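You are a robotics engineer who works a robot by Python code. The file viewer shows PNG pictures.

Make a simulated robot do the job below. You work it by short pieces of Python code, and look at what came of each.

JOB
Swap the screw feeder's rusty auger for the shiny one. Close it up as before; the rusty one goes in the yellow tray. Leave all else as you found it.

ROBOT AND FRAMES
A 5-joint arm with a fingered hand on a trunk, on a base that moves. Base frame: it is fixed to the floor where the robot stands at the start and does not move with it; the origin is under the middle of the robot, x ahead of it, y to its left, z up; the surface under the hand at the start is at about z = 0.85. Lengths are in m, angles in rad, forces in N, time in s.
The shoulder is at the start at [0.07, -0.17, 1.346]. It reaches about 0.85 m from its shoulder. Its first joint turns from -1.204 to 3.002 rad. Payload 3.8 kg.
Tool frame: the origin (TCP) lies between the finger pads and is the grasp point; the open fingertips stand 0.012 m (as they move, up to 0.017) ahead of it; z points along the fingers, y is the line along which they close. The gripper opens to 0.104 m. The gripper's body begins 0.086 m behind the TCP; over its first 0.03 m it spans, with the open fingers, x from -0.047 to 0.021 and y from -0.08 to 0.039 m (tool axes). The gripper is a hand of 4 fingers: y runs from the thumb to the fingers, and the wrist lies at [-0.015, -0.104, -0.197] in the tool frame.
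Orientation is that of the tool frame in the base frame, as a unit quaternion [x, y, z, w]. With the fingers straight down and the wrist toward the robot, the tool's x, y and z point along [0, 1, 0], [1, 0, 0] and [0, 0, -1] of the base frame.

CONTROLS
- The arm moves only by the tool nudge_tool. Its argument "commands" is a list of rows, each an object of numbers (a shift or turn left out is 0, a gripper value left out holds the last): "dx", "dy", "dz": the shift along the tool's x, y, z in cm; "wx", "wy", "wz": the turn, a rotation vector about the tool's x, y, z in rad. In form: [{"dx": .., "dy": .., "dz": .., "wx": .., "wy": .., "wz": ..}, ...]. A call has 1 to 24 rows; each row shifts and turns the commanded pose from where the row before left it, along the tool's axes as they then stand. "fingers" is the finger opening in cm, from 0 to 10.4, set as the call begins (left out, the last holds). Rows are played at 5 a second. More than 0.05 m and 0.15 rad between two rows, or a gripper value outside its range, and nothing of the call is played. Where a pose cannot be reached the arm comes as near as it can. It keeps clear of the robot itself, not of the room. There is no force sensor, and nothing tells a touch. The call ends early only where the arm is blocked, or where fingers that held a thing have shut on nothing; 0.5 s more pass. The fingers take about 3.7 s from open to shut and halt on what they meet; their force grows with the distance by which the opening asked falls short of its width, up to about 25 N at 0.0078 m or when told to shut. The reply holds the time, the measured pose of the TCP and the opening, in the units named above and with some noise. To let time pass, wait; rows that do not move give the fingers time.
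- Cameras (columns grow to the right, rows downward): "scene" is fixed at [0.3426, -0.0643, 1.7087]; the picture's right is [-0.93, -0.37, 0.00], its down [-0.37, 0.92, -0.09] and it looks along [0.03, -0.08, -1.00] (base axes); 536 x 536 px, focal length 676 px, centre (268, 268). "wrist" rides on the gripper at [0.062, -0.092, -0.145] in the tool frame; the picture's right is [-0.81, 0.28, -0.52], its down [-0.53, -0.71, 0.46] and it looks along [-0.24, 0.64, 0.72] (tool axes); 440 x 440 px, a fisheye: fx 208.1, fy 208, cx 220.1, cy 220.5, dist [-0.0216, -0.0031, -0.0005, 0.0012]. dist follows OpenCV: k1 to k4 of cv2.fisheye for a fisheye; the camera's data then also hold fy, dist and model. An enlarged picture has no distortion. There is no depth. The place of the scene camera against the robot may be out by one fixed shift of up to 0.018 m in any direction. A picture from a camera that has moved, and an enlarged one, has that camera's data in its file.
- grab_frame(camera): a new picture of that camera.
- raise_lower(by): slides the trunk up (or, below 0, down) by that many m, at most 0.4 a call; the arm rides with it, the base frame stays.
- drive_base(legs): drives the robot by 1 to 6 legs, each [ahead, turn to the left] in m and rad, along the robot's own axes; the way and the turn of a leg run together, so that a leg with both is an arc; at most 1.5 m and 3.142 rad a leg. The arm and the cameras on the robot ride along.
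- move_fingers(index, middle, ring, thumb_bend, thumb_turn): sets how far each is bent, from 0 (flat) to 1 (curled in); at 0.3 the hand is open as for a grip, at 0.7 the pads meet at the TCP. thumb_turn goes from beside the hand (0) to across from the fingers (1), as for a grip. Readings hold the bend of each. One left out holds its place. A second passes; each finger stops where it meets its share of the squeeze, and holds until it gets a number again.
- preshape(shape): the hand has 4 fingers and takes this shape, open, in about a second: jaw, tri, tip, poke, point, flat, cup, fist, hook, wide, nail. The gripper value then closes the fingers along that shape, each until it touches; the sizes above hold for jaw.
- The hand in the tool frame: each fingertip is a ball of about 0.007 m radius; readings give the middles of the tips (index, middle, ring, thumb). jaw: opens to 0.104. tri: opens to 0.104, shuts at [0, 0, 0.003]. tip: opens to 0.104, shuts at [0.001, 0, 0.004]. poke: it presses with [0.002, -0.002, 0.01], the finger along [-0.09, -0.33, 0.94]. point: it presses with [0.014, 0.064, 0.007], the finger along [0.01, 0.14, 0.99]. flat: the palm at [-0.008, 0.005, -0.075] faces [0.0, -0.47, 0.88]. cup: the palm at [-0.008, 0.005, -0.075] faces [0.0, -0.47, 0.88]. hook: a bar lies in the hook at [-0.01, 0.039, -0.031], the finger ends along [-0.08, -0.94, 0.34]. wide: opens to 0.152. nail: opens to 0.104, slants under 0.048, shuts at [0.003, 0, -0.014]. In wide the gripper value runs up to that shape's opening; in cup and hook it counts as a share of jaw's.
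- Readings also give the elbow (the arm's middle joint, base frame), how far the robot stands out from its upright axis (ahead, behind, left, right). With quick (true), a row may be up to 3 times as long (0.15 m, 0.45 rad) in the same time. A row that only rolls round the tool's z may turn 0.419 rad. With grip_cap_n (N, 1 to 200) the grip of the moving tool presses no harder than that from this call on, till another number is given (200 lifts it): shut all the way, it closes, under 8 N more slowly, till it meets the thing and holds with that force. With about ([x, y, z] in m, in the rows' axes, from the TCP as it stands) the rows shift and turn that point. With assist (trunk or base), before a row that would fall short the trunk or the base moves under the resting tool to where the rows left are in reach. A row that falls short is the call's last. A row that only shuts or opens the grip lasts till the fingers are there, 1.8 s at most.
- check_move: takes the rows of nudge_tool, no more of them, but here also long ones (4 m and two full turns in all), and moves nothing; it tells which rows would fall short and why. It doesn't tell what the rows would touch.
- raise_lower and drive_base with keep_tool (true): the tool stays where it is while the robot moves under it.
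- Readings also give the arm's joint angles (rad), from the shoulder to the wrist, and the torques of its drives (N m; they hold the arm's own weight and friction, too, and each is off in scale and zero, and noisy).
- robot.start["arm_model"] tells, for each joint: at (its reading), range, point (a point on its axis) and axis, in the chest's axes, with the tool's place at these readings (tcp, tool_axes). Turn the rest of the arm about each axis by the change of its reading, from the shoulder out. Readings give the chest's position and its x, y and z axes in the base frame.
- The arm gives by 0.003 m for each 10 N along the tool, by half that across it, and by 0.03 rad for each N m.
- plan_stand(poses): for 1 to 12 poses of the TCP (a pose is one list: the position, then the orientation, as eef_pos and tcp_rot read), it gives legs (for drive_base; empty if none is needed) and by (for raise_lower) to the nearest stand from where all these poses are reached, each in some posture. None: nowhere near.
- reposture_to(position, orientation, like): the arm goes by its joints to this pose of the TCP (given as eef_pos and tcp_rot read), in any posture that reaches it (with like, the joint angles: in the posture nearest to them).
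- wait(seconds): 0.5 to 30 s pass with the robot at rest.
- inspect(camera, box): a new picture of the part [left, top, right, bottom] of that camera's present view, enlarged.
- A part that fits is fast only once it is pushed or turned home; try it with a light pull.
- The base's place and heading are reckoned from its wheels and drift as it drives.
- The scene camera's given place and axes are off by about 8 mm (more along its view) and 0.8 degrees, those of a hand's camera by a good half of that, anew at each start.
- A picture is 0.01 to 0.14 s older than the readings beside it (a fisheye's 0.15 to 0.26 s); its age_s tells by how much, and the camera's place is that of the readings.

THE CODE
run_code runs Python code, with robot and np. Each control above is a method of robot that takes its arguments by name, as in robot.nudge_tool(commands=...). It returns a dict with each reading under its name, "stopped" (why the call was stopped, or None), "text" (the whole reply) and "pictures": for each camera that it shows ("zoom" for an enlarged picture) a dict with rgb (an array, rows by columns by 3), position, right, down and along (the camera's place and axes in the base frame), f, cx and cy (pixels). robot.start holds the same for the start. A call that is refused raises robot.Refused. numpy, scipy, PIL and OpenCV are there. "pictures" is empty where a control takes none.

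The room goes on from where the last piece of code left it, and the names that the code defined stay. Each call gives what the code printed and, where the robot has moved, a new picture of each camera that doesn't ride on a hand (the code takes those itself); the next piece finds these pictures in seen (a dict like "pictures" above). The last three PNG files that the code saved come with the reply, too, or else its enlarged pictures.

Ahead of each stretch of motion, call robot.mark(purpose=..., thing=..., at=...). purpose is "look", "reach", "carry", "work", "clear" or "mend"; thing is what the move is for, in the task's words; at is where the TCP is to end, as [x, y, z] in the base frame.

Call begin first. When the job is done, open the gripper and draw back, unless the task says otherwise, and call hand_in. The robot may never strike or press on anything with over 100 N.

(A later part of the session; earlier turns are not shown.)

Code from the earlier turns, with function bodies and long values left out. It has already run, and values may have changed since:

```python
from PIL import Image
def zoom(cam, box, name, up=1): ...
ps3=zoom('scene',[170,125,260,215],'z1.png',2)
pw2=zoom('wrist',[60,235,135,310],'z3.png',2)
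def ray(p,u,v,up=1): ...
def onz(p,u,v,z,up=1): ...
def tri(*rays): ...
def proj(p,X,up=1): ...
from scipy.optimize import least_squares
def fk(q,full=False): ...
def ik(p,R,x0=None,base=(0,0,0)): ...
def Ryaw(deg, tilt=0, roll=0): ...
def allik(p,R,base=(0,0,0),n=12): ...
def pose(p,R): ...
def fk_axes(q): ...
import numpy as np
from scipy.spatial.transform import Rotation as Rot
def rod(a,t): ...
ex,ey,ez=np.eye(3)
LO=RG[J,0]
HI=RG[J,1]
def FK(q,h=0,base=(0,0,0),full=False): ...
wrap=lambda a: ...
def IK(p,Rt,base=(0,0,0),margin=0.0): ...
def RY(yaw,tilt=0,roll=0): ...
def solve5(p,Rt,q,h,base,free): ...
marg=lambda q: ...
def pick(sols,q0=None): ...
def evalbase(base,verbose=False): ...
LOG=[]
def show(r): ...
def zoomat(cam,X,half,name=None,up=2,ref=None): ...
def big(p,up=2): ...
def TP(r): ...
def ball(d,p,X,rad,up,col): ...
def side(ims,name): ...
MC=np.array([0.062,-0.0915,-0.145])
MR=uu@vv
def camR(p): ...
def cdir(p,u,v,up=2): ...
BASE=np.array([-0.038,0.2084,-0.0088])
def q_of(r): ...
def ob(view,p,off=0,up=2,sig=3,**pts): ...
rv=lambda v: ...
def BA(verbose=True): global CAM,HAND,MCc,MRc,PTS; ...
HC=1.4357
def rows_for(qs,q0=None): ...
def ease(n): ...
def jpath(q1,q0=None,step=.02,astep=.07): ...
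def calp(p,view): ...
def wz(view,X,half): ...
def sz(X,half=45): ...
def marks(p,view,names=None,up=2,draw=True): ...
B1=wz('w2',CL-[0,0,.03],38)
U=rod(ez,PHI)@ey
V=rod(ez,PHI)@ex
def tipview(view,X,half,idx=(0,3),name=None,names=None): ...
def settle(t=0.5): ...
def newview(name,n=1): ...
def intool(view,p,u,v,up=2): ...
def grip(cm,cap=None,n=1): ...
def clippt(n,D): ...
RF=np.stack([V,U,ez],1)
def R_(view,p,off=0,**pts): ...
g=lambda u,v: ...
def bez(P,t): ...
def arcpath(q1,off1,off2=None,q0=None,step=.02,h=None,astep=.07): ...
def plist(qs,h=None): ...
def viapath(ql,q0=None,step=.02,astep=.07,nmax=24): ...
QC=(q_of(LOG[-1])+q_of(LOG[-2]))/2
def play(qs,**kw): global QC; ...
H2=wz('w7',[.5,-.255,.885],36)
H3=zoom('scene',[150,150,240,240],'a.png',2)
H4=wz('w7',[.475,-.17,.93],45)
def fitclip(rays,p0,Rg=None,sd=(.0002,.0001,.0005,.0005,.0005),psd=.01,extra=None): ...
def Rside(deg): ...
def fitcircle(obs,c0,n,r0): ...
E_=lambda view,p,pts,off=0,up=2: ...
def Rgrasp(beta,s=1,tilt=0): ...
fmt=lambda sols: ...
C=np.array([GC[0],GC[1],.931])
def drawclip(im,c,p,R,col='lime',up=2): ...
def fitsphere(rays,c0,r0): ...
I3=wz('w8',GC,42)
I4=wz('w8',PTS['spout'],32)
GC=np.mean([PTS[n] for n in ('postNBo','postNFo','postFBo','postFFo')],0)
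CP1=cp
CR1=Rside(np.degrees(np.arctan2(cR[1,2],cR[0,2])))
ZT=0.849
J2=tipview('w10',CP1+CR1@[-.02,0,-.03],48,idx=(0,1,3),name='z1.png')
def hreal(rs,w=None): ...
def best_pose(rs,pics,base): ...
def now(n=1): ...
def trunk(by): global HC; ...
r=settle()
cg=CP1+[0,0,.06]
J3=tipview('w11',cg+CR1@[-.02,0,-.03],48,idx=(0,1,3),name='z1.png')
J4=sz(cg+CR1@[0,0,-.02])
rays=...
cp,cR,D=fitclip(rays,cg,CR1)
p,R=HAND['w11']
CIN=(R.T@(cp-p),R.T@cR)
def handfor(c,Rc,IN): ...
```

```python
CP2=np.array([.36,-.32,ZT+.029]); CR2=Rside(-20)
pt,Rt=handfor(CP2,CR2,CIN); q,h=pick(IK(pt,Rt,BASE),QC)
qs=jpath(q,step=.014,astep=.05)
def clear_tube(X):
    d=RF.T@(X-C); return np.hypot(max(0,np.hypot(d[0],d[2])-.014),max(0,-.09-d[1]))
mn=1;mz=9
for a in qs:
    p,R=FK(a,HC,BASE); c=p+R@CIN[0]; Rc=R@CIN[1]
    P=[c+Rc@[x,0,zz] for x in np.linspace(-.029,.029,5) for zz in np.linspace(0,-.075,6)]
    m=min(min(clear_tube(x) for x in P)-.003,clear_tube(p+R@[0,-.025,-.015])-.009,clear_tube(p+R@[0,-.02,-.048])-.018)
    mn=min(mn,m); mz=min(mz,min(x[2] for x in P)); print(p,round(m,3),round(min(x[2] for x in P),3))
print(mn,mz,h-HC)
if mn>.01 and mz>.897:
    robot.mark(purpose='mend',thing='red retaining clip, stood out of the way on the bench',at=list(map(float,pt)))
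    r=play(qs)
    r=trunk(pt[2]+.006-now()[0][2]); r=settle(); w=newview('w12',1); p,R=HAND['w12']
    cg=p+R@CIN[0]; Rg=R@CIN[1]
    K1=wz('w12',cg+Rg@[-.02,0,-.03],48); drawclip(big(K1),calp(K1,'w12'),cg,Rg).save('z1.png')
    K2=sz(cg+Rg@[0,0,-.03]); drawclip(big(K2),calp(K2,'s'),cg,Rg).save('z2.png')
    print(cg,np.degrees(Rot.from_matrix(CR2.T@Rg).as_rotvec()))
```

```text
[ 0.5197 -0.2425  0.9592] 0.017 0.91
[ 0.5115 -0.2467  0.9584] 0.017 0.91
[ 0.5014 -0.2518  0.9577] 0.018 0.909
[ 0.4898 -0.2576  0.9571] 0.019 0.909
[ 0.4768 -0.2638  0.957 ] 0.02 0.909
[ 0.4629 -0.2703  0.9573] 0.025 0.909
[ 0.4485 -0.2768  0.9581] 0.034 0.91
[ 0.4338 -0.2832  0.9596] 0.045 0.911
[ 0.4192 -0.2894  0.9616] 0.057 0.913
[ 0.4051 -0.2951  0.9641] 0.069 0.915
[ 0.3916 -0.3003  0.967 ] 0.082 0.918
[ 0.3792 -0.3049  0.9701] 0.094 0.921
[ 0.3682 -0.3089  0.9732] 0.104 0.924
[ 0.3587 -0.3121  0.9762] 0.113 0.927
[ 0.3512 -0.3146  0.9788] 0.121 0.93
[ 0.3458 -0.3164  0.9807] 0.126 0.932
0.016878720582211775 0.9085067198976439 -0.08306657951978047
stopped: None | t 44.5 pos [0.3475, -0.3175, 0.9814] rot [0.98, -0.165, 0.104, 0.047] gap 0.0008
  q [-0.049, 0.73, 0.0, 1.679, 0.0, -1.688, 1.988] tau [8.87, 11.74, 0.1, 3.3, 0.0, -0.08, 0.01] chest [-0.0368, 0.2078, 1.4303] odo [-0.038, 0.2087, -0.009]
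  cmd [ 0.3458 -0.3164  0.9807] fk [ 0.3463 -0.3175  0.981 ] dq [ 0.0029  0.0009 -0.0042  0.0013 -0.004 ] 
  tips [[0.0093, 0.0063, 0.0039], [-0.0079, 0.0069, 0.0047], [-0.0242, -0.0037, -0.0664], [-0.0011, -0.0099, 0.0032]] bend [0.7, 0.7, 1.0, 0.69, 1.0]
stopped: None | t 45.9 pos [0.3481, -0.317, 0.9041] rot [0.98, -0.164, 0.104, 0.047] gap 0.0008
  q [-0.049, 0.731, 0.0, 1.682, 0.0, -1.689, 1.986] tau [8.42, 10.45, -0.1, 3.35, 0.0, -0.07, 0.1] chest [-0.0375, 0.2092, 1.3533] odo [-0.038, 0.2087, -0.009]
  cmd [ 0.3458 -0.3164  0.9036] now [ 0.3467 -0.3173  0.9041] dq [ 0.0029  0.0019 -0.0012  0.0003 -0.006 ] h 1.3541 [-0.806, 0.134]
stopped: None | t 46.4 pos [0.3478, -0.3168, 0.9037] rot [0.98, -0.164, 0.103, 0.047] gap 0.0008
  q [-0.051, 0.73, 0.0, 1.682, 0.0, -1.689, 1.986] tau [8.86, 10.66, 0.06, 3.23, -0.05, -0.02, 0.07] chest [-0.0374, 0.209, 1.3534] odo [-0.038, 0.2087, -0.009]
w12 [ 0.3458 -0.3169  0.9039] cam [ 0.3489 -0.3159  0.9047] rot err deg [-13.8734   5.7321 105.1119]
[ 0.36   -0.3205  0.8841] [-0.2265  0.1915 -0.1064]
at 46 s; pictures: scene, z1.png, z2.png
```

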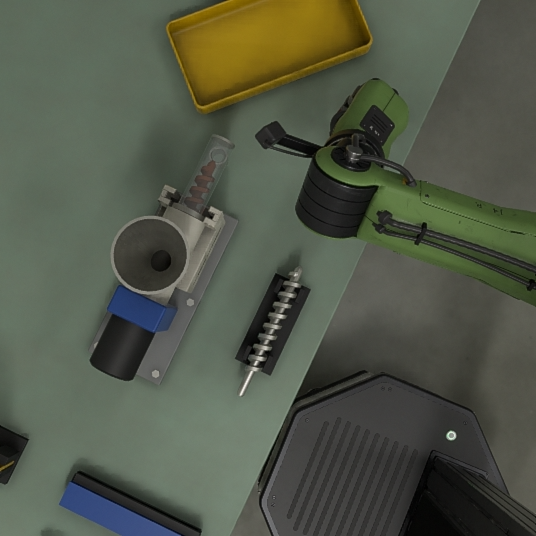

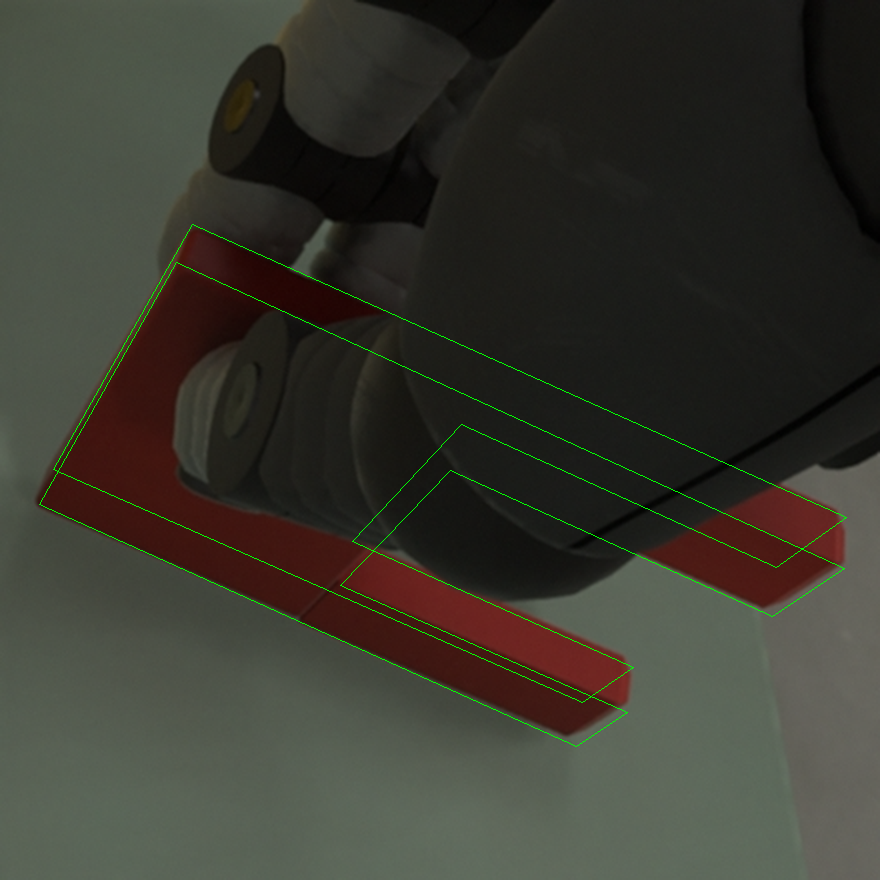

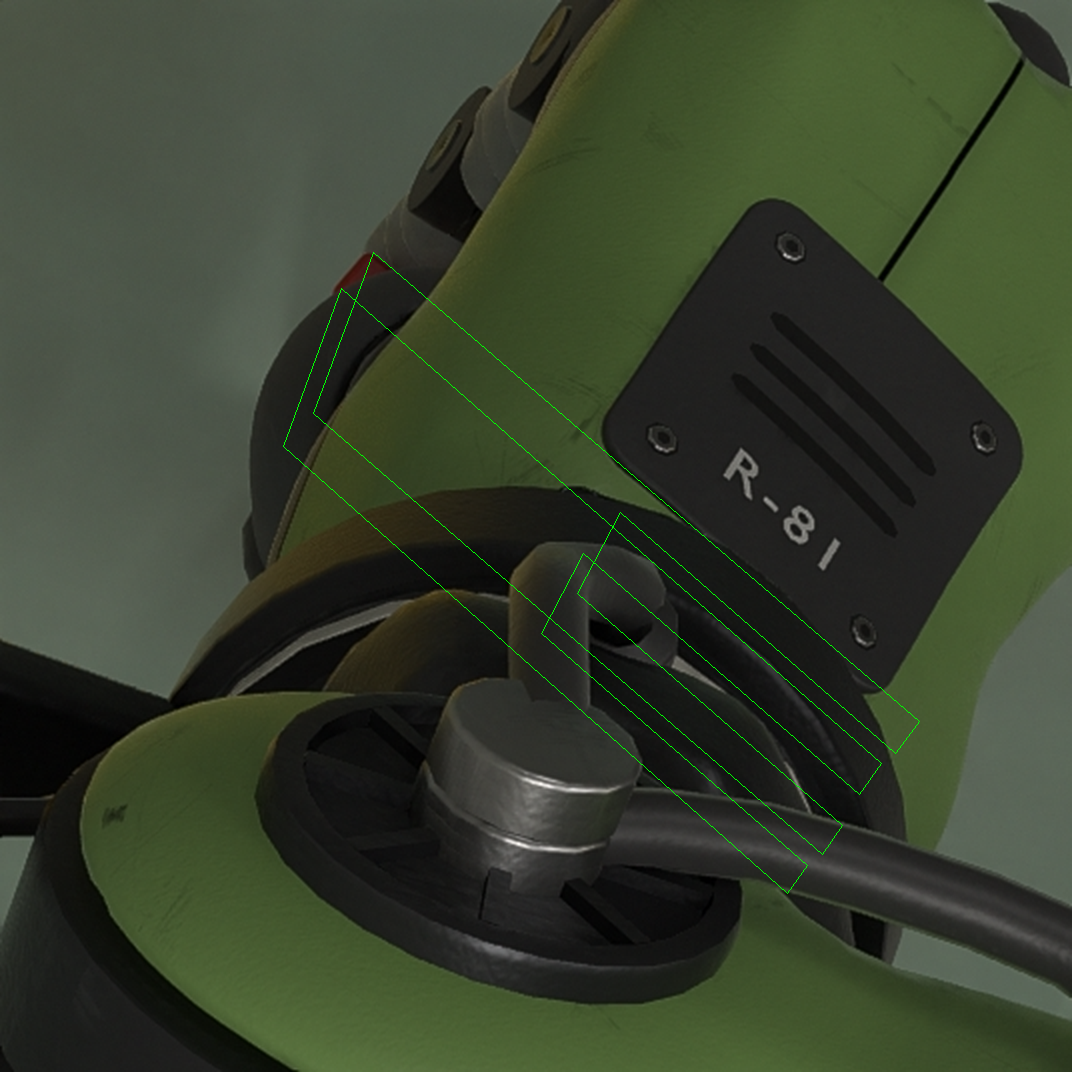

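```python
r=trunk(-.0068); r=settle(); w=newview('w13',1); p,R=HAND['w13']
cg=p+R@CIN[0]; Rg=R@CIN[1]
K3=wz('w13',cg+Rg@[-.02,0,-.03],48); drawclip(big(K3),calp(K3,'w13'),cg,Rg).save('z1.png')
print(cg,np.degrees(Rot.from_matrix(CR2.T@Rg).as_rotvec()))
```

```text
stopped: None | t 47.0 pos [0.348, -0.3163, 0.9004] rot [0.98, -0.165, 0.105, 0.047] gap 0.0009
  q [-0.049, 0.731, 0.0, 1.684, 0.0, -1.693, 1.986] tau [7.8, 8.92, -0.16, 2.26, 0.0, 0.05, 0.0] chest [-0.0378, 0.2097, 1.3474] odo [-0.038, 0.2087, -0.009]
  cmd [ 0.3458 -0.3164  0.8968] now [ 0.3463 -0.317   0.8995] dq [ 0.0029  0.0019  0.0008 -0.0037 -0.006 ] h 1.3473 [-0.8, 0.14]
stopped: None | t 47.5 pos [0.3481, -0.3165, 0.9003] rot [0.98, -0.165, 0.104, 0.047] gap 0.0009
  q [-0.049, 0.731, 0.0, 1.684, 0.0, -1.691, 1.986] tau [6.96, 9.19, 0.02, 2.51, -0.03, 0.09, 0.02] chest [-0.0376, 0.2095, 1.3477] odo [-0.038, 0.2087, -0.009]
w13 [ 0.3467 -0.3169  0.8994] cam [ 0.3485 -0.3156  0.8989] rot err deg [-14.0024   5.8046 105.1008]
[ 0.361  -0.3205  0.8797] [-0.2293  0.0644 -0.1224]
at 48 s; pictures: scene, z1.png
```

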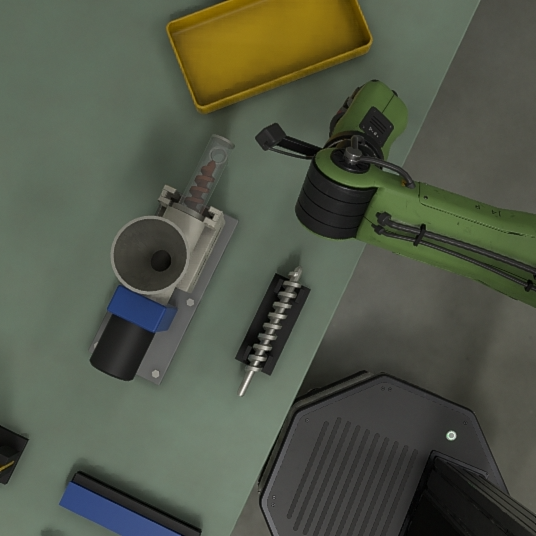

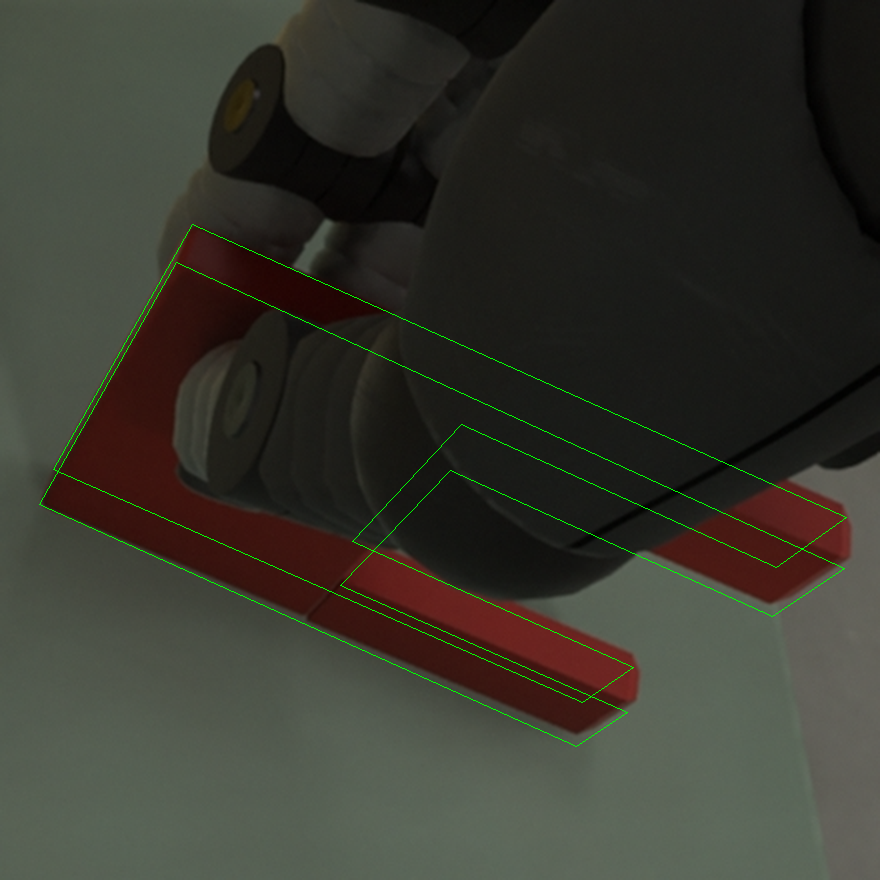

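```python
robot.mark(purpose='clear',thing='red retaining clip',at=[0.347,-0.317,0.98])
r=grip(3.0); r=settle(); w=newview('w14',1)
K4=wz('w14',cg+Rg@[-.02,0,-.03],48); drawclip(big(K4),calp(K4,'w14'),cg,Rg).save('z1.png')
# feeder axis and tube size from the stored pictures
def fitcyl(rays,c0,r0,n=None,free=False):
    n=U if n is None else n
    def f(x):
        c=c0+V*x[0]+ez*x[1]; a=n+V*x[3]+ez*x[4]; a=a/np.linalg.norm(a)
        return np.r_[[ (abs((c-o)@np.cross(a,d))/np.linalg.norm(np.cross(a,d))-x[2])/.0003 for o,d in rays],x[3:]/(.1 if free else 1e-4),x[:2]/.02]
    r=least_squares(f,[0,0,r0,0,0],x_scale=.001); x=r.x
    print('cyl off',x[:2],'r',round(x[2],4),'slope',np.degrees(x[3:]).round(2),'res',(r.fun[:-4]*.3).round(1)); return x
C=np.array([GC[0],GC[1],.931])
fitcyl(E_('s',ps3,[(490,148),(152,830),(762,290),(431,960)])+E_('w8',I4,[(1335,72),(880,556),(1604,343),(1160,878)],880)+E_('w0',pw2,[(818,378),(420,133),(690,557),(250,316)]),C,.014)
print('housing'); fitcyl(E_('s',H3,[(211,673),(149,800),(657,883),(568,1070)])+E_('w7',H4,[(1400,106),(1260,0)],1072)+E_('w8',I3,[(358,195),(0,538),(553,590),(357,878)])+E_('w2',B1,[(403,189),(460,222)]),C,.024)
for n,a in dict(flangeFront=[('s',H3,337,636),('w7',H4,1440-1072,192)],).items(): pass
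FL=fitcircle(E_('s',H3,[(288,626),(337,636),(440,678),(540,730),(615,773)])+E_('w7',H4,[(1420,182),(1452,205),(1380,197),(1330,255),(1295,318)],1072)+E_('w8',I3,[(416,164),(470,256),(545,380),(577,432)]),C+U*.005,U,.02)
HF=fitcircle(E_('s',H3,[(211,673),(330,710),(430,752),(550,817),(632,864)])+E_('w7',H4,[(1380,100),(1330,123),(1275,180),(1235,243),(1420,140)],1072)+E_('w8',I3,[(360,197),(405,305),(470,418),(530,500)]),C+U*.012,U,.024)
SB=fitcircle(E_('s',ps3,[(600,527),(660,502),(696,430)])+E_('w8',I4,[(1100,400),(1115,335),(1112,460)],880)+E_('w7',H2,[(100,420),(40,403),(140,412)]),PTS['spout']-ez*.025,ez,.0105)
CAP=fitcircle(E_('s',ps3,[(520,110),(600,131),(700,184),(777,250)])+E_('w8',I4,[(1380,48),(1480,97),(1570,190),(1622,300)],880),C-U*.089,U,.014)
print('rtip',RF.T@(PTS['rtip']-C),'spout',RF.T@(PTS['spout']-C))
```

```text
stopped: None | t 49.1 pos [0.3468, -0.3161, 0.8974] rot [0.98, -0.164, 0.103, 0.047] gap 0.0292
  q [-0.051, 0.73, 0.0, 1.681, 0.0, -1.688, 1.986] tau [8.96, 11.23, 0.12, 3.27, -0.02, 0.01, 0.07] chest [-0.0368, 0.2087, 1.3472] odo [-0.038, 0.2087, -0.009]
  tips [[0.0086, 0.0219, 0.0043], [-0.0095, 0.0215, 0.0044], [-0.025, -0.0065, -0.0559], [-0.0002, -0.0236, 0.0032]] bend [0.58, 0.58, 0.95, 0.58, 1.0]
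stopped: None | t 49.7 pos [0.3469, -0.3162, 0.8975] rot [0.98, -0.165, 0.103, 0.047] gap 0.0292
  q [-0.049, 0.73, 0.0, 1.679, 0.0, -1.688, 1.986] tau [8.99, 10.96, -0.15, 3.24, -0.06, -0.02, 0.07] chest [-0.0368, 0.2086, 1.3472] odo [-0.038, 0.2087, -0.009]
w14 [ 0.3462 -0.3175  0.8969] cam [ 0.3496 -0.3156  0.8963] rot err deg [-13.903    5.7495 105.1872]
cyl off [ 0.0004 -0.0006] r 0.0147 slope [ 0. -0.] res [ 0.1  0.4  0.4 -0.  -0.4 -0.4  0.9 -1.5 -0.3  0.6 -0.   0.3]
housing
cyl off [-0.0008  0.0046] r 0.0242 slope [0. 0.] res [ 0.6  0.5 -1.8 -1.6 -1.2 -1.2 -0.6  0.6  2.4  1.7  0.6  0. ]
circle [ 0.4758 -0.1389  0.9333  0.0205] rel [-0.0007  0.0036 -0.0122] res mm [ 0.1  0.1  0.2 -0.  -0.1  0.1  0.2 -0.3 -0.   0.2 -0.3  0.2  0.2 -0.1]
circle [ 0.4773 -0.1317  0.9341  0.0239] rel [ 0.0003  0.0109 -0.0113] res mm [ 0.1 -0.   0.3  0.   0.2 -0.2 -0.   0.1  0.1  0.4 -0.1 -0.3 -0.1  0.3]
circle [ 0.4721 -0.2132  0.896   0.0109] rel [ 0.     -0.0708 -0.0495] res mm [ 0.1  0.1 -0.  -0.   0.2 -0.3  0.   0.1 -0.2]
circle [ 0.4712 -0.2298  0.9316  0.015 ] rel [ 0.0001 -0.0875 -0.0138] res mm [ 0.1  0.2 -0.  -0.1  0.  -0.1 -0.1  0.2]
rtip [ 0.0001 -0.0609  0.0005] spout [-0.0001 -0.0709 -0.0104]
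at 50 s; pictures: scene, z1.png
```

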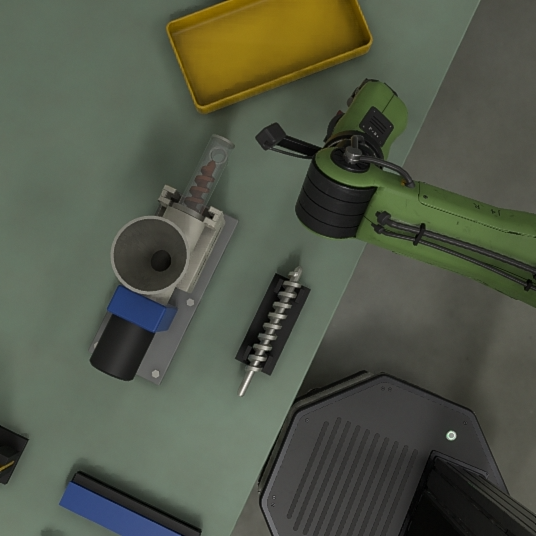

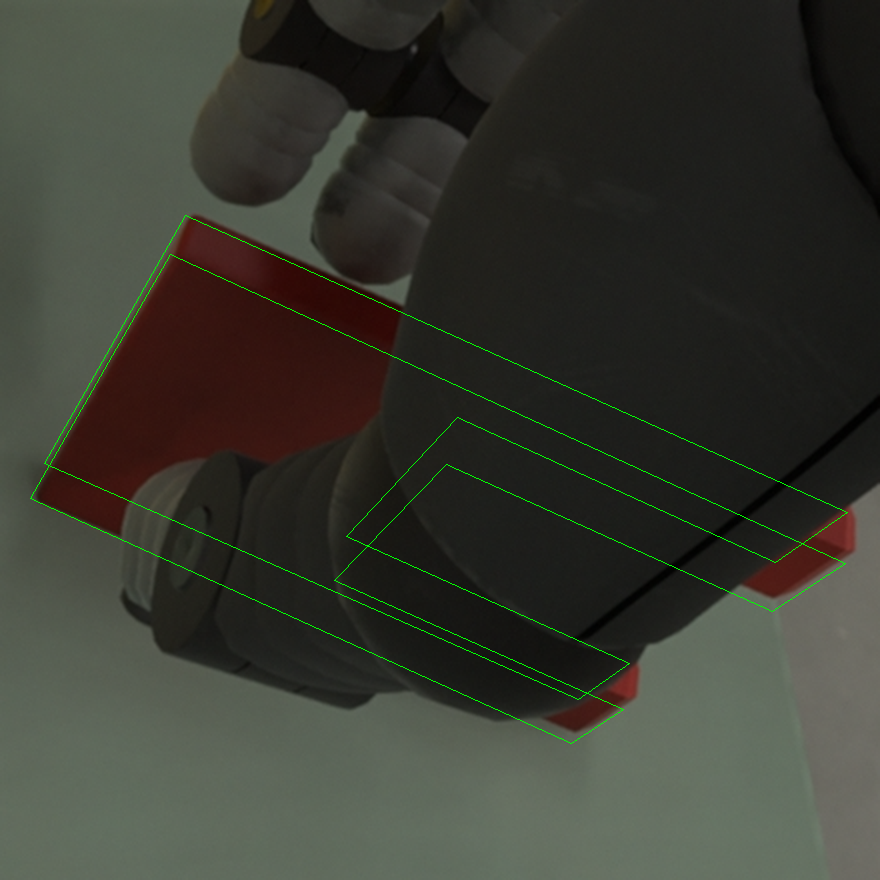

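```python
C=np.array([GC[0],GC[1],.934])
def AX_(u,dz=0,dx=0): return C+U*u+ez*dz+V*dx
GT=AX_(-.040,-.0017+.0035-.0007)
for tilt in (0,):
    q,h=pick(IK(GT,RY(0,tilt,1.0),BASE),np.array([-.95,2.2,1.8,-.3,2.2])); print(q,h,RY(0,0,1)[:,0])
    for u in (-.06,-.08,-.1,-.13): print(u,solve5(AX_(u,.003),RY(0),q,h,BASE,U))
for xy in ((.385,-.215),(.375,-.2)): print(fmt(IK([*xy,ZT+.034],RY(0,0,-13),BASE)))
for a in jpath(q,step=.03,astep=.1):
    p,R,_,e,w_=FK(a,HC+.045,BASE,True); print(p,'z',R[:,2].round(2),'cam',(p+R@[.062,-.101,-.151]).round(3),'wrist',w_.round(3))
```

```text
[-0.9393  2.2696  1.812  -0.2634  2.3213] 1.269742098217452 [0.0602 0.998  0.0175]
-0.06 (array([-0.9187,  2.2039,  1.7943, -0.2634,  2.2444]), np.float64(-1.7532130379573552), np.float64(1.7604612212451798e-11))
-0.08 (array([-0.9066,  2.1498,  1.7503, -0.2184,  2.1899]), np.float64(-2.3124817634681674), np.float64(1.204393251796887e-09))
-0.1 (array([-0.8974,  2.1036,  1.7007, -0.1681,  2.1435]), np.float64(-2.7294802419693784), np.float64(3.4587145869569014e-08))
-0.13 (array([-0.8941,  2.0549,  1.6132, -0.0796,  2.0947]), np.float64(-2.800972765538105), np.float64(8.130002226991451e-11))
[([-1.04, 2.08, 2.01, -0.68, 1.99], 1.276)]
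[([-1.04, 2.08, 2.07, -0.74, 1.99], 1.275)]
[ 0.3454 -0.3296  0.9487] z [ 0.2  -0.15 -0.97] cam [ 0.404 -0.229  1.101] wrist [ 0.325 -0.196  1.127]
[ 0.3457 -0.3459  0.9584] z [ 0.22 -0.19 -0.96] cam [ 0.4   -0.238  1.107] wrist [ 0.319 -0.206  1.131]
[ 0.3469 -0.3639  0.9709] z [ 0.24 -0.22 -0.94] cam [ 0.395 -0.247  1.115] wrist [ 0.313 -0.217  1.136]
[ 0.3496 -0.3823  0.9861] z [ 0.26 -0.26 -0.93] cam [ 0.39  -0.255  1.124] wrist [ 0.306 -0.229  1.143]
[ 0.3544 -0.3997  1.0038] z [ 0.29 -0.3  -0.91] cam [ 0.385 -0.263  1.135] wrist [ 0.3   -0.241  1.151]
[ 0.3616 -0.4145  1.0234] z [ 0.32 -0.33 -0.89] cam [ 0.381 -0.269  1.147] wrist [ 0.294 -0.252  1.161]
[ 0.3716 -0.4257  1.0439] z [ 0.35 -0.34 -0.87] cam [ 0.378 -0.273  1.159] wrist [ 0.29  -0.262  1.173]
[ 0.3842 -0.432   1.0641] z [ 0.38 -0.35 -0.85] cam [ 0.377 -0.273  1.172] wrist [ 0.288 -0.27   1.185]
[ 0.399  -0.4328  1.083 ] z [ 0.41 -0.35 -0.84] cam [ 0.376 -0.271  1.184] wrist [ 0.287 -0.277  1.198]
[ 0.4154 -0.4277  1.0993] z [ 0.43 -0.33 -0.84] cam [ 0.376 -0.266  1.195] wrist [ 0.289 -0.281  1.211]
[ 0.4324 -0.4169  1.1119] z [ 0.45 -0.31 -0.84] cam [ 0.377 -0.258  1.204] wrist [ 0.293 -0.282  1.223]
[ 0.449  -0.4008  1.1203] z [ 0.45 -0.27 -0.85] cam [ 0.379 -0.247  1.212] wrist [ 0.299 -0.28   1.234]
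[ 0.464  -0.3803  1.1242] z [ 0.44 -0.23 -0.87] cam [ 0.381 -0.234  1.217] wrist [ 0.306 -0.277  1.244]
[ 0.4765 -0.3565  1.1237] z [ 0.42 -0.19 -0.89] cam [ 0.382 -0.22   1.221] wrist [ 0.314 -0.27   1.251]
[ 0.4858 -0.3306  1.1194] z [ 0.38 -0.14 -0.91] cam [ 0.383 -0.205  1.222] wrist [ 0.323 -0.262  1.257]
[ 0.4915 -0.3039  1.1121] z [ 0.33 -0.1  -0.94] cam [ 0.384 -0.19   1.222] wrist [ 0.332 -0.253  1.26 ]
[ 0.4936 -0.2776  1.1027] z [ 0.28 -0.07 -0.96] cam [ 0.383 -0.174  1.221] wrist [ 0.341 -0.242  1.262]
[ 0.4927 -0.2527  1.0924] z [ 0.21 -0.04 -0.98] cam [ 0.383 -0.16   1.219] wrist [ 0.348 -0.231  1.262]
[ 0.4893 -0.2302  1.082 ] z [ 0.15 -0.02 -0.99] cam [ 0.381 -0.146  1.217] wrist [ 0.355 -0.22   1.261]
[ 0.4844 -0.2106  1.0723] z [ 0.09  0.   -1.  ] cam [ 0.38  -0.135  1.214] wrist [ 0.361 -0.21   1.259]
[ 0.4789 -0.1946  1.064 ] z [ 0.04  0.01 -1.  ] cam [ 0.378 -0.125  1.212] wrist [ 0.365 -0.202  1.257]
[ 0.4739 -0.1824  1.0576] z [ 0.    0.02 -1.  ] cam [ 0.377 -0.117  1.21 ] wrist [ 0.369 -0.195  1.255]
at 50 s; pictures: none, as the robot has not moved
```

```python
def geopath(q1,q0=None,step=.025,astep=.08,wa=.15,cost=None,h=None,N=10):
    q0=QC if q0 is None else q0; h=HC if h is None else h
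    def f(x):
        Q=[q0]+list(x.reshape(-1,5))+[q1]; P=[FK(a,h,BASE) for a in Q]; r=[]
        for a,b,qa,qb in zip(P,P[1:],Q,Q[1:]): r+=[b[0]-a[0],wa*(b[1]-a[1]).ravel()/1.414,.03*(qb-qa)]
        if cost: r+=[np.atleast_1d(cost(*a)) for a in P[1:-1]]
        return np.concatenate(r)
    x0=np.array([q0+(q1-q0)*t for t in np.arange(1,N)/N]).ravel()
    lo=np.tile(np.minimum(LO+.05,np.minimum(q0,q1)-1e-6),N-1); hi=np.tile(np.maximum(HI-.05,np.maximum(q0,q1)+1e-6),N-1)
    x=least_squares(f,x0,bounds=(lo,hi),max_nfev=40).x
    return viapath(list(x.reshape(-1,5))+[q1],q0,step,astep)
robot.mark(purpose='clear',thing='red retaining clip',at=[0.347,-0.317,0.935])
r=trunk(.038)
qs=geopath(q); plist(qs)
robot.mark(purpose='reach',thing='clear outlet tube of the screw feeder',at=list(map(float,GT)))
r=play(qs,fingers=4.8)
r=trunk(GT[2]-now()[0][2]); r=settle(); w=newview('w15',1); p,R=HAND['w15']; print('rel',RF.T@(p-GT))
L1=tipview('w15',AX_(-.02),62,idx=(0,1,3),name='z1.png',names=[n for n in PTS if not n.startswith('red')])
```

```text
stopped: None | t 50.8 pos [0.3471, -0.3186, 0.9347] rot [0.98, -0.164, 0.103, 0.046] gap 0.0292
  q [-0.049, 0.73, 0.0, 1.681, 0.0, -1.688, 1.986] tau [8.35, 11.4, 0.02, 3.39, -0.01, -0.1, 0.08] chest [-0.037, 0.2075, 1.3848] odo [-0.038, 0.2087, -0.009]
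  cmd [ 0.3458 -0.3164  0.9348] now [ 0.3467 -0.3171  0.9349] dq [ 0.0029  0.0009 -0.0022  0.0013 -0.006 ] h 1.3853 [-0.838, 0.102]
[ 0.3474 -0.3142  0.9381] [-14.5   6.3 102.5] 0.34
[ 0.3496 -0.3108  0.9423] [-15.2   6.8  98.9] 0.38
[ 0.3522 -0.3063  0.9473] [-15.9   7.4  94.5] 0.42
[ 0.3552 -0.3013  0.9532] [-16.8   7.9  89.4] 0.47
[ 0.3586 -0.296   0.9596] [-17.7   8.5  83.8] 0.54
[ 0.3623 -0.2902  0.9667] [-18.6   9.   77.7] 0.59
[ 0.3661 -0.284   0.9741] [-19.5   9.5  71.3] 0.55
[ 0.3702 -0.2776  0.9819] [-20.1  10.1  64.7] 0.53
[ 0.3744 -0.2711  0.9898] [-20.5  10.6  58.1] 0.5
[ 0.3788 -0.2648  0.9977] [-20.3  11.   51.7] 0.49
[ 0.3834 -0.2587  1.0054] [-19.5  11.4  45.6] 0.49
[ 0.3886 -0.2529  1.0126] [-18.2  11.4  40.2] 0.49
[ 0.3948 -0.2466  1.0189] [-16.3  11.1  35.3] 0.45
[ 0.4022 -0.2401  1.0241] [-14.3  10.4  30.9] 0.4
[ 0.4105 -0.2332  1.0285] [-12.3   9.4  26.7] 0.36
[ 0.4194 -0.226   1.0322] [-10.4   8.3  22.7] 0.32
[ 0.4283 -0.2188  1.0355] [-8.6  7.1 18.8] 0.3
[ 0.437  -0.2119  1.0384] [-7.   6.  15.2] 0.28
[ 0.4452 -0.2053  1.0411] [-5.5  4.9 11.8] 0.26
[ 0.4528 -0.1994  1.0436] [-4.1  3.9  8.6] 0.25
[ 0.4596 -0.1942  1.0458] [-2.8  3.   5.9] 0.24
[ 0.4654 -0.1896  1.0477] [-1.7  2.2  3.5] 0.23
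[ 0.4703 -0.1857  1.0493] [-0.7  1.5  1.5] 0.22
[ 0.4739 -0.1824  1.0506] [ 0.  1. -0.] 0.21
stopped: None | t 55.9 pos [0.4758, -0.1829, 1.05] rot [0.728, 0.685, 0.006, -0.007] gap 0.0466
  q [-0.942, 2.271, 0.0, 1.806, 0.0, -0.258, 2.323] tau [18.11, 5.9, -0.09, -1.75, -0.02, -0.26, 0.04] chest [-0.0363, 0.2091, 1.3851] odo [-0.038, 0.2087, -0.009]
  cmd [ 0.4739 -0.1824  1.0506] fk [ 0.4744 -0.1836  1.0501] dq [-0.0027  0.0014 -0.006   0.0054  0.0017] 
  tips [[0.0088, 0.0313, 0.004], [-0.0078, 0.031, 0.0032], [-0.0252, -0.0071, -0.0551], [0.0001, -0.0324, 0.0026]] bend [0.51, 0.51, 0.95, 0.53, 1.0]
stopped: None | t 57.7 pos [0.4762, -0.1839, 0.9364] rot [0.729, 0.685, 0.006, -0.007] gap 0.0466
  q [-0.939, 2.269, 0.0, 1.806, 0.0, -0.258, 2.323] tau [17.28, 5.91, -0.28, -1.58, -0.05, -0.36, 0.02] chest [-0.0371, 0.2085, 1.2696] odo [-0.038, 0.2086, -0.009]
  cmd [ 0.4739 -0.1824  0.9357] now [ 0.475  -0.1839  0.936 ] dq [ 0.0003 -0.0006 -0.006   0.0054  0.0017] h 1.2704 [-0.723, 0.217]
stopped: None | t 58.2 pos [0.4759, -0.184, 0.9359] rot [0.729, 0.685, 0.006, -0.007] gap 0.0466
  q [-0.939, 2.269, 0.0, 1.808, 0.0, -0.258, 2.323] tau [17.48, 6.17, -0.05, -1.92, -0.01, -0.28, 0.09] chest [-0.0371, 0.2082, 1.2696] odo [-0.038, 0.2086, -0.009]
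w15 [ 0.4745 -0.1831  0.9355] cam [ 0.4768 -0.1826  0.9353] rot err deg [0.0391 1.1279 0.0698]
rel [ 0.0005 -0.0006  0.0004]
{'plateNF': (118, 869), 'postFBo': (402, 63), 'postFFi': (491, 214), 'postFFo': (525, 144), 'postNBi': (201, 393), 'postNBo': (134, 503), 'postNFi': (362, 483), 'postNFo': (310, 597), 'rtip': (705, 568), 'spout': (718, 623), 'tray1': (879, 557)}
tips [[ 0.5062 -0.1762  0.9316]
 [ 0.5049 -0.1927  0.9321]
 [ 0.4421 -0.181   0.9329]]
at 58 s; pictures: scene, z1.png
```

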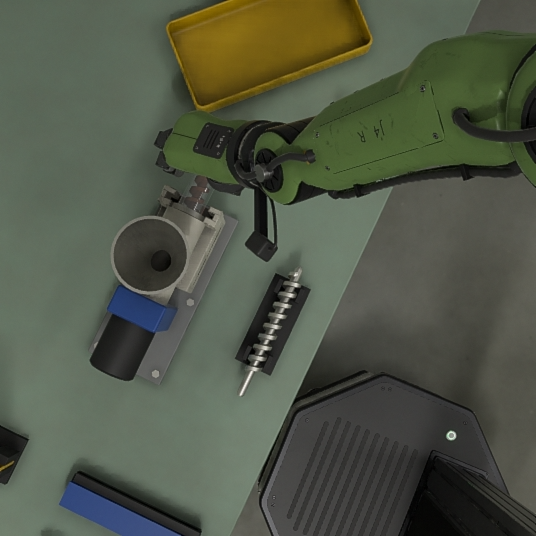

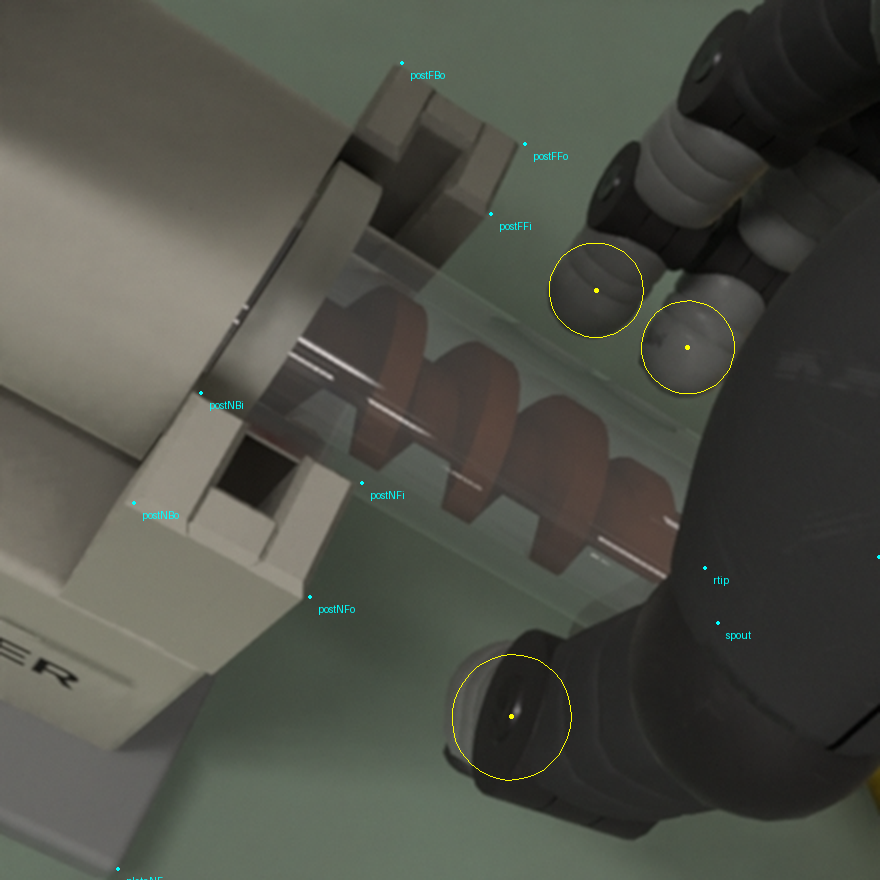

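```python
def linepath(p1,R1=None,step=.008,q0=None,n=None):
    """straight TCP line; the tool's x follows, the lean about it is free"""
    q=QC if q0 is None else q0; p0,Ra=FK(q,HC,BASE); R1=Ra if R1 is None else R1
    n=n or int(min(24,max(1,np.ceil(np.linalg.norm(p1-p0)/step)))); out=[]
    for t in ease(n):
        x=Ra[:,0]*(1-t)+R1[:,0]*t; x/=np.linalg.norm(x); c=np.cross(Ra[:,0],x); R=rv(c)@Ra
        q,ang,e=solve5(p0+(p1-p0)*t,R,q,HC,BASE,R[:,0]); assert e<1e-5 and marg(q)>.015,(e,q); out.append(q)
    return out
NM=[n for n in PTS if not n.startswith('red') and n not in('spout',)]
r=grip(0,18)
QT,HT_=QC.copy(),HC
robot.mark(purpose='work',thing='clear outlet tube, pulled off the auger',at=list(map(float,GT-U*.09)))
r=play(linepath(GT-U*.022,RY(0,0,.7),step=.004))
r=settle(); w=newview('w16',1); p,R=HAND['w16']; print('rel',RF.T@(p-GT))
L2=tipview('w16',AX_(-.025),62,idx=(0,1,3),name='z1.png',names=NM); L3=sz(AX_(-.01)); marks(L3,'s',NM).save('z2.png')
```

```text
stopped: None | t 60.0 pos [0.4758, -0.1843, 0.9352] rot [0.729, 0.685, 0.007, -0.007] gap 0.0218
  q [-0.939, 2.269, 0.0, 1.808, 0.0, -0.258, 2.323] tau [18.48, 7.22, 0.17, -2.05, -0.03, -0.25, 0.08] chest [-0.0368, 0.208, 1.2695] odo [-0.038, 0.2086, -0.009]
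  tips [[0.0097, 0.0179, 0.004], [-0.0078, 0.0169, 0.0038], [-0.0249, -0.0067, -0.0609], [-0.0005, -0.0228, 0.003]] bend [0.62, 0.63, 0.99, 0.59, 1.0]
stopped: None | t 62.0 pos [0.4739, -0.2048, 0.9346] rot [0.728, 0.686, 0.009, 0.001] gap 0.0215
  q [-0.929, 2.21, 0.0, 1.77, 0.0, -0.227, 2.255] tau [18.47, 7.98, -0.24, -1.95, -0.06, -0.23, 0.07] chest [-0.0371, 0.2076, 1.2703] odo [-0.038, 0.2086, -0.009]
  cmd [ 0.4726 -0.2044  0.9351] fk [ 0.4728 -0.2045  0.9352] dq [-0.0002  0.001  -0.0002 -0.0005 -0.0023] 
  tips [[0.0097, 0.0179, 0.004], [-0.0078, 0.0169, 0.0038], [-0.025, -0.0052, -0.0654], [0.0006, -0.0223, 0.0026]] bend [0.62, 0.62, 1.0, 0.59, 1.0]
stopped: None | t 62.6 pos [0.474, -0.2047, 0.9346] rot [0.728, 0.686, 0.009, 0.001] gap 0.0215
  q [-0.929, 2.21, 0.0, 1.77, 0.0, -0.227, 2.255] tau [17.84, 7.37, 0.05, -1.89, 0.01, -0.23, 0.06] chest [-0.037, 0.2076, 1.2703] odo [-0.038, 0.2086, -0.009]
w16 [ 0.4728 -0.2045  0.9353] cam [ 0.4751 -0.203   0.9361] rot err deg [-0.7367  0.5615 -0.1294]
rel [ 0.0002 -0.0221  0.0002]
{'plateNF': (109, 877), 'postFBo': (395, 55), 'postFFi': (481, 205), 'postFFo': (522, 140), 'postNBi': (155, 360), 'postNBo': (74, 464), 'postNFi': (324, 457), 'postNFo': (259, 566), 'rtip': (700, 567)}
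tips [[ 0.4913 -0.1958  0.9316]
 [ 0.4893 -0.2132  0.9316]
 [ 0.4506 -0.2026  0.9324]]
{'plateNF': (1054, 784), 'postFBo': (92, 538), 'postFFi': (318, 415), 'postFFo': (185, 352), 'postNBi': (633, 797), 'postNBo': (767, 861), 'postNFi': (724, 609), 'postNFo': (860, 671), 'rtip': (762, 71)}
at 63 s; pictures: scene, z1.png, z2.png
```

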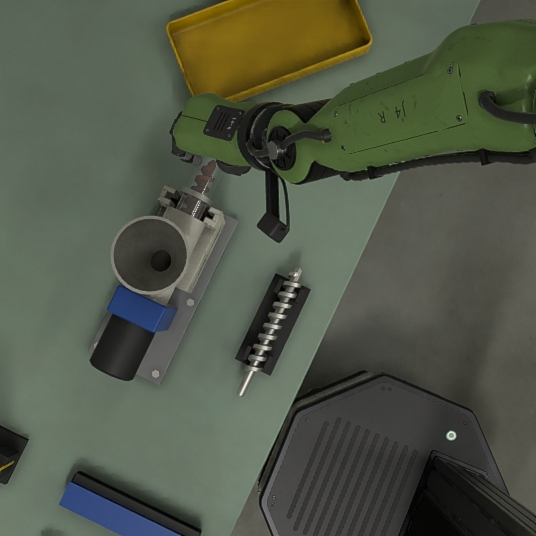

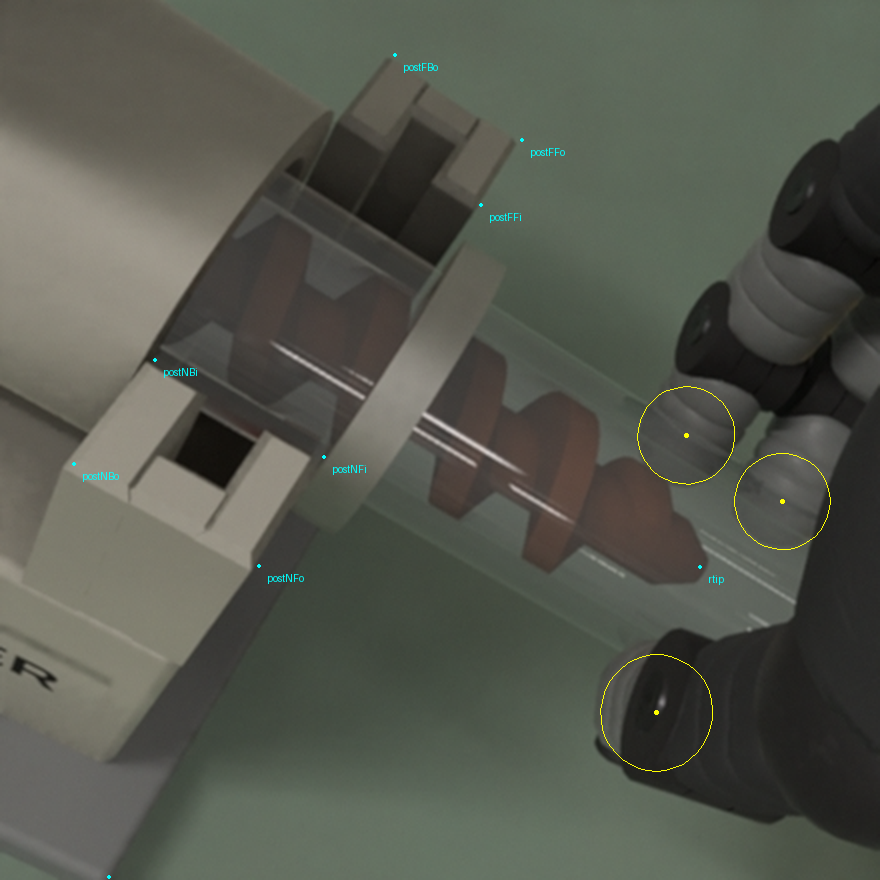

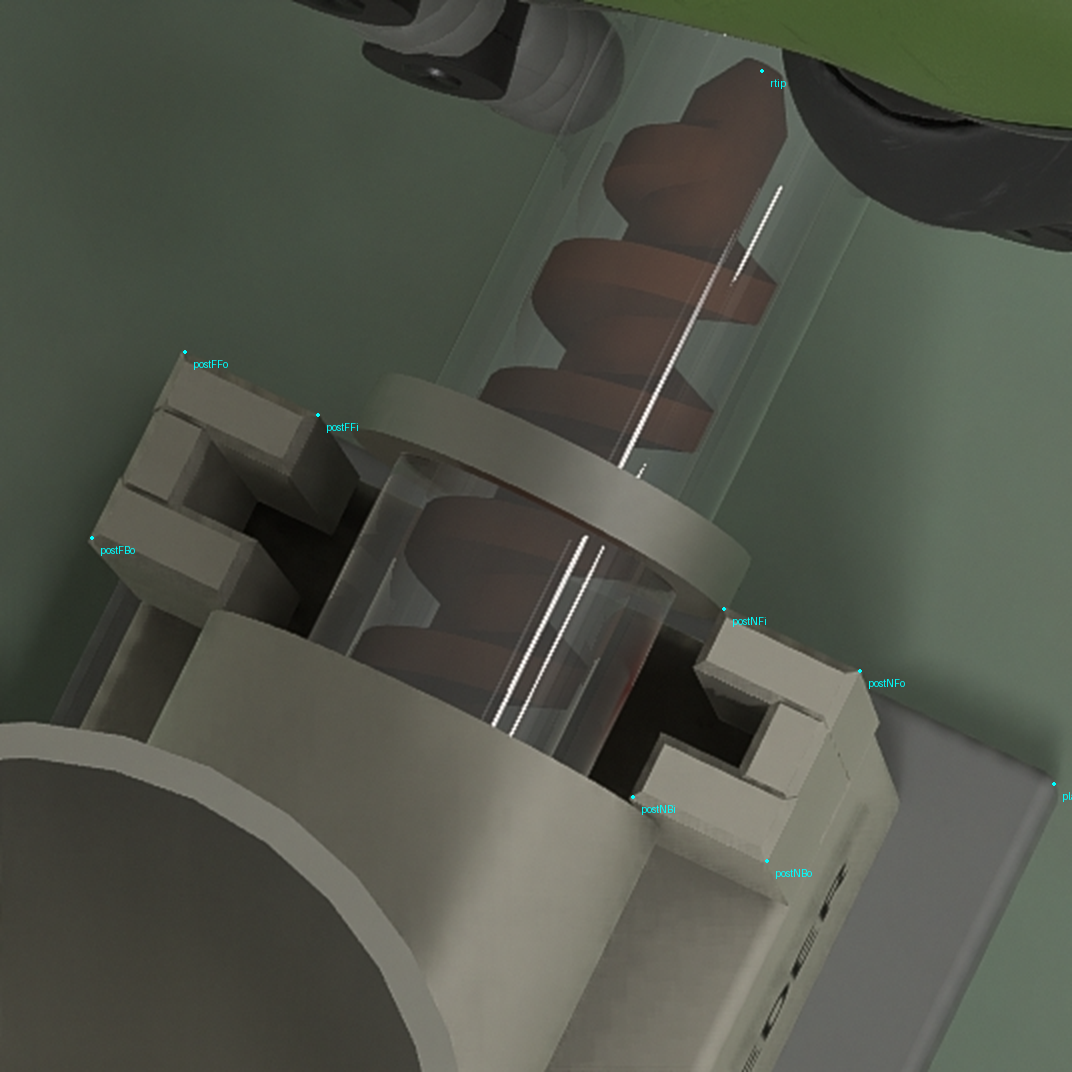

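```python
r=play(linepath(GT-U*.062,RY(0,0,.7),step=.006))
r=settle(); w=newview('w17',1); p,R=HAND['w17']; print('rel',RF.T@(p-GT))
L4=tipview('w17',AX_(-.04),66,idx=(0,1,3),name='z1.png',names=NM); L5=sz(AX_(-.03)); marks(L5,'s',NM).save('z2.png')
```

```text
stopped: None | t 64.2 pos [0.4715, -0.2453, 0.9351] rot [0.726, 0.687, 0.014, 0.003] gap 0.0215
  q [-0.911, 2.115, 0.0, 1.667, 0.0, -0.115, 2.162] tau [17.55, 8.07, 0.08, -2.24, -0.06, -0.27, 0.04] chest [-0.037, 0.2076, 1.2703] odo [-0.038, 0.2086, -0.009]
  cmd [ 0.4702 -0.2443  0.9351] fk [ 0.4704 -0.2447  0.9358] dq [ 0.0014 -0.0008 -0.0064  0.0139 -0.0018] 
  tips [[0.0097, 0.0179, 0.004], [-0.0078, 0.0169, 0.0038], [-0.025, -0.0052, -0.0654], [0.0006, -0.0223, 0.0026]] bend [0.62, 0.62, 1.0, 0.59, 1.0]
stopped: None | t 64.7 pos [0.4715, -0.2452, 0.9351] rot [0.726, 0.687, 0.014, 0.003] gap 0.021
  q [-0.911, 2.115, 0.0, 1.669, 0.0, -0.117, 2.162] tau [16.68, 8.4, 0.04, -2.11, 0.01, -0.27, 0.06] chest [-0.037, 0.2077, 1.2703] odo [-0.038, 0.2086, -0.009]
w17 [ 0.4702 -0.2442  0.9355] cam [ 0.473  -0.2444  0.9359] rot err deg [-1.3584  0.9494 -0.2548]
rel [-0.     -0.0618  0.0004]
{'plateNF': (101, 824), 'postFBo': (347, 59), 'postFFi': (419, 190), 'postFFo': (469, 140), 'postNBi': (53, 293), 'postNFi': (222, 388), 'postNFo': (138, 476), 'rtip': (631, 529)}
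tips [[ 0.488  -0.2361  0.9321]
 [ 0.4866 -0.2537  0.9315]
 [ 0.448  -0.2423  0.9324]]
{'plateNF': (970, 974), 'postFBo': (9, 729), 'postFFi': (234, 606), 'postFFo': (102, 542), 'postNBi': (550, 988), 'postNBo': (684, 1051), 'postNFi': (640, 799), 'postNFo': (777, 862), 'rtip': (679, 262)}
at 65 s; pictures: scene, z1.png, z2.png
```

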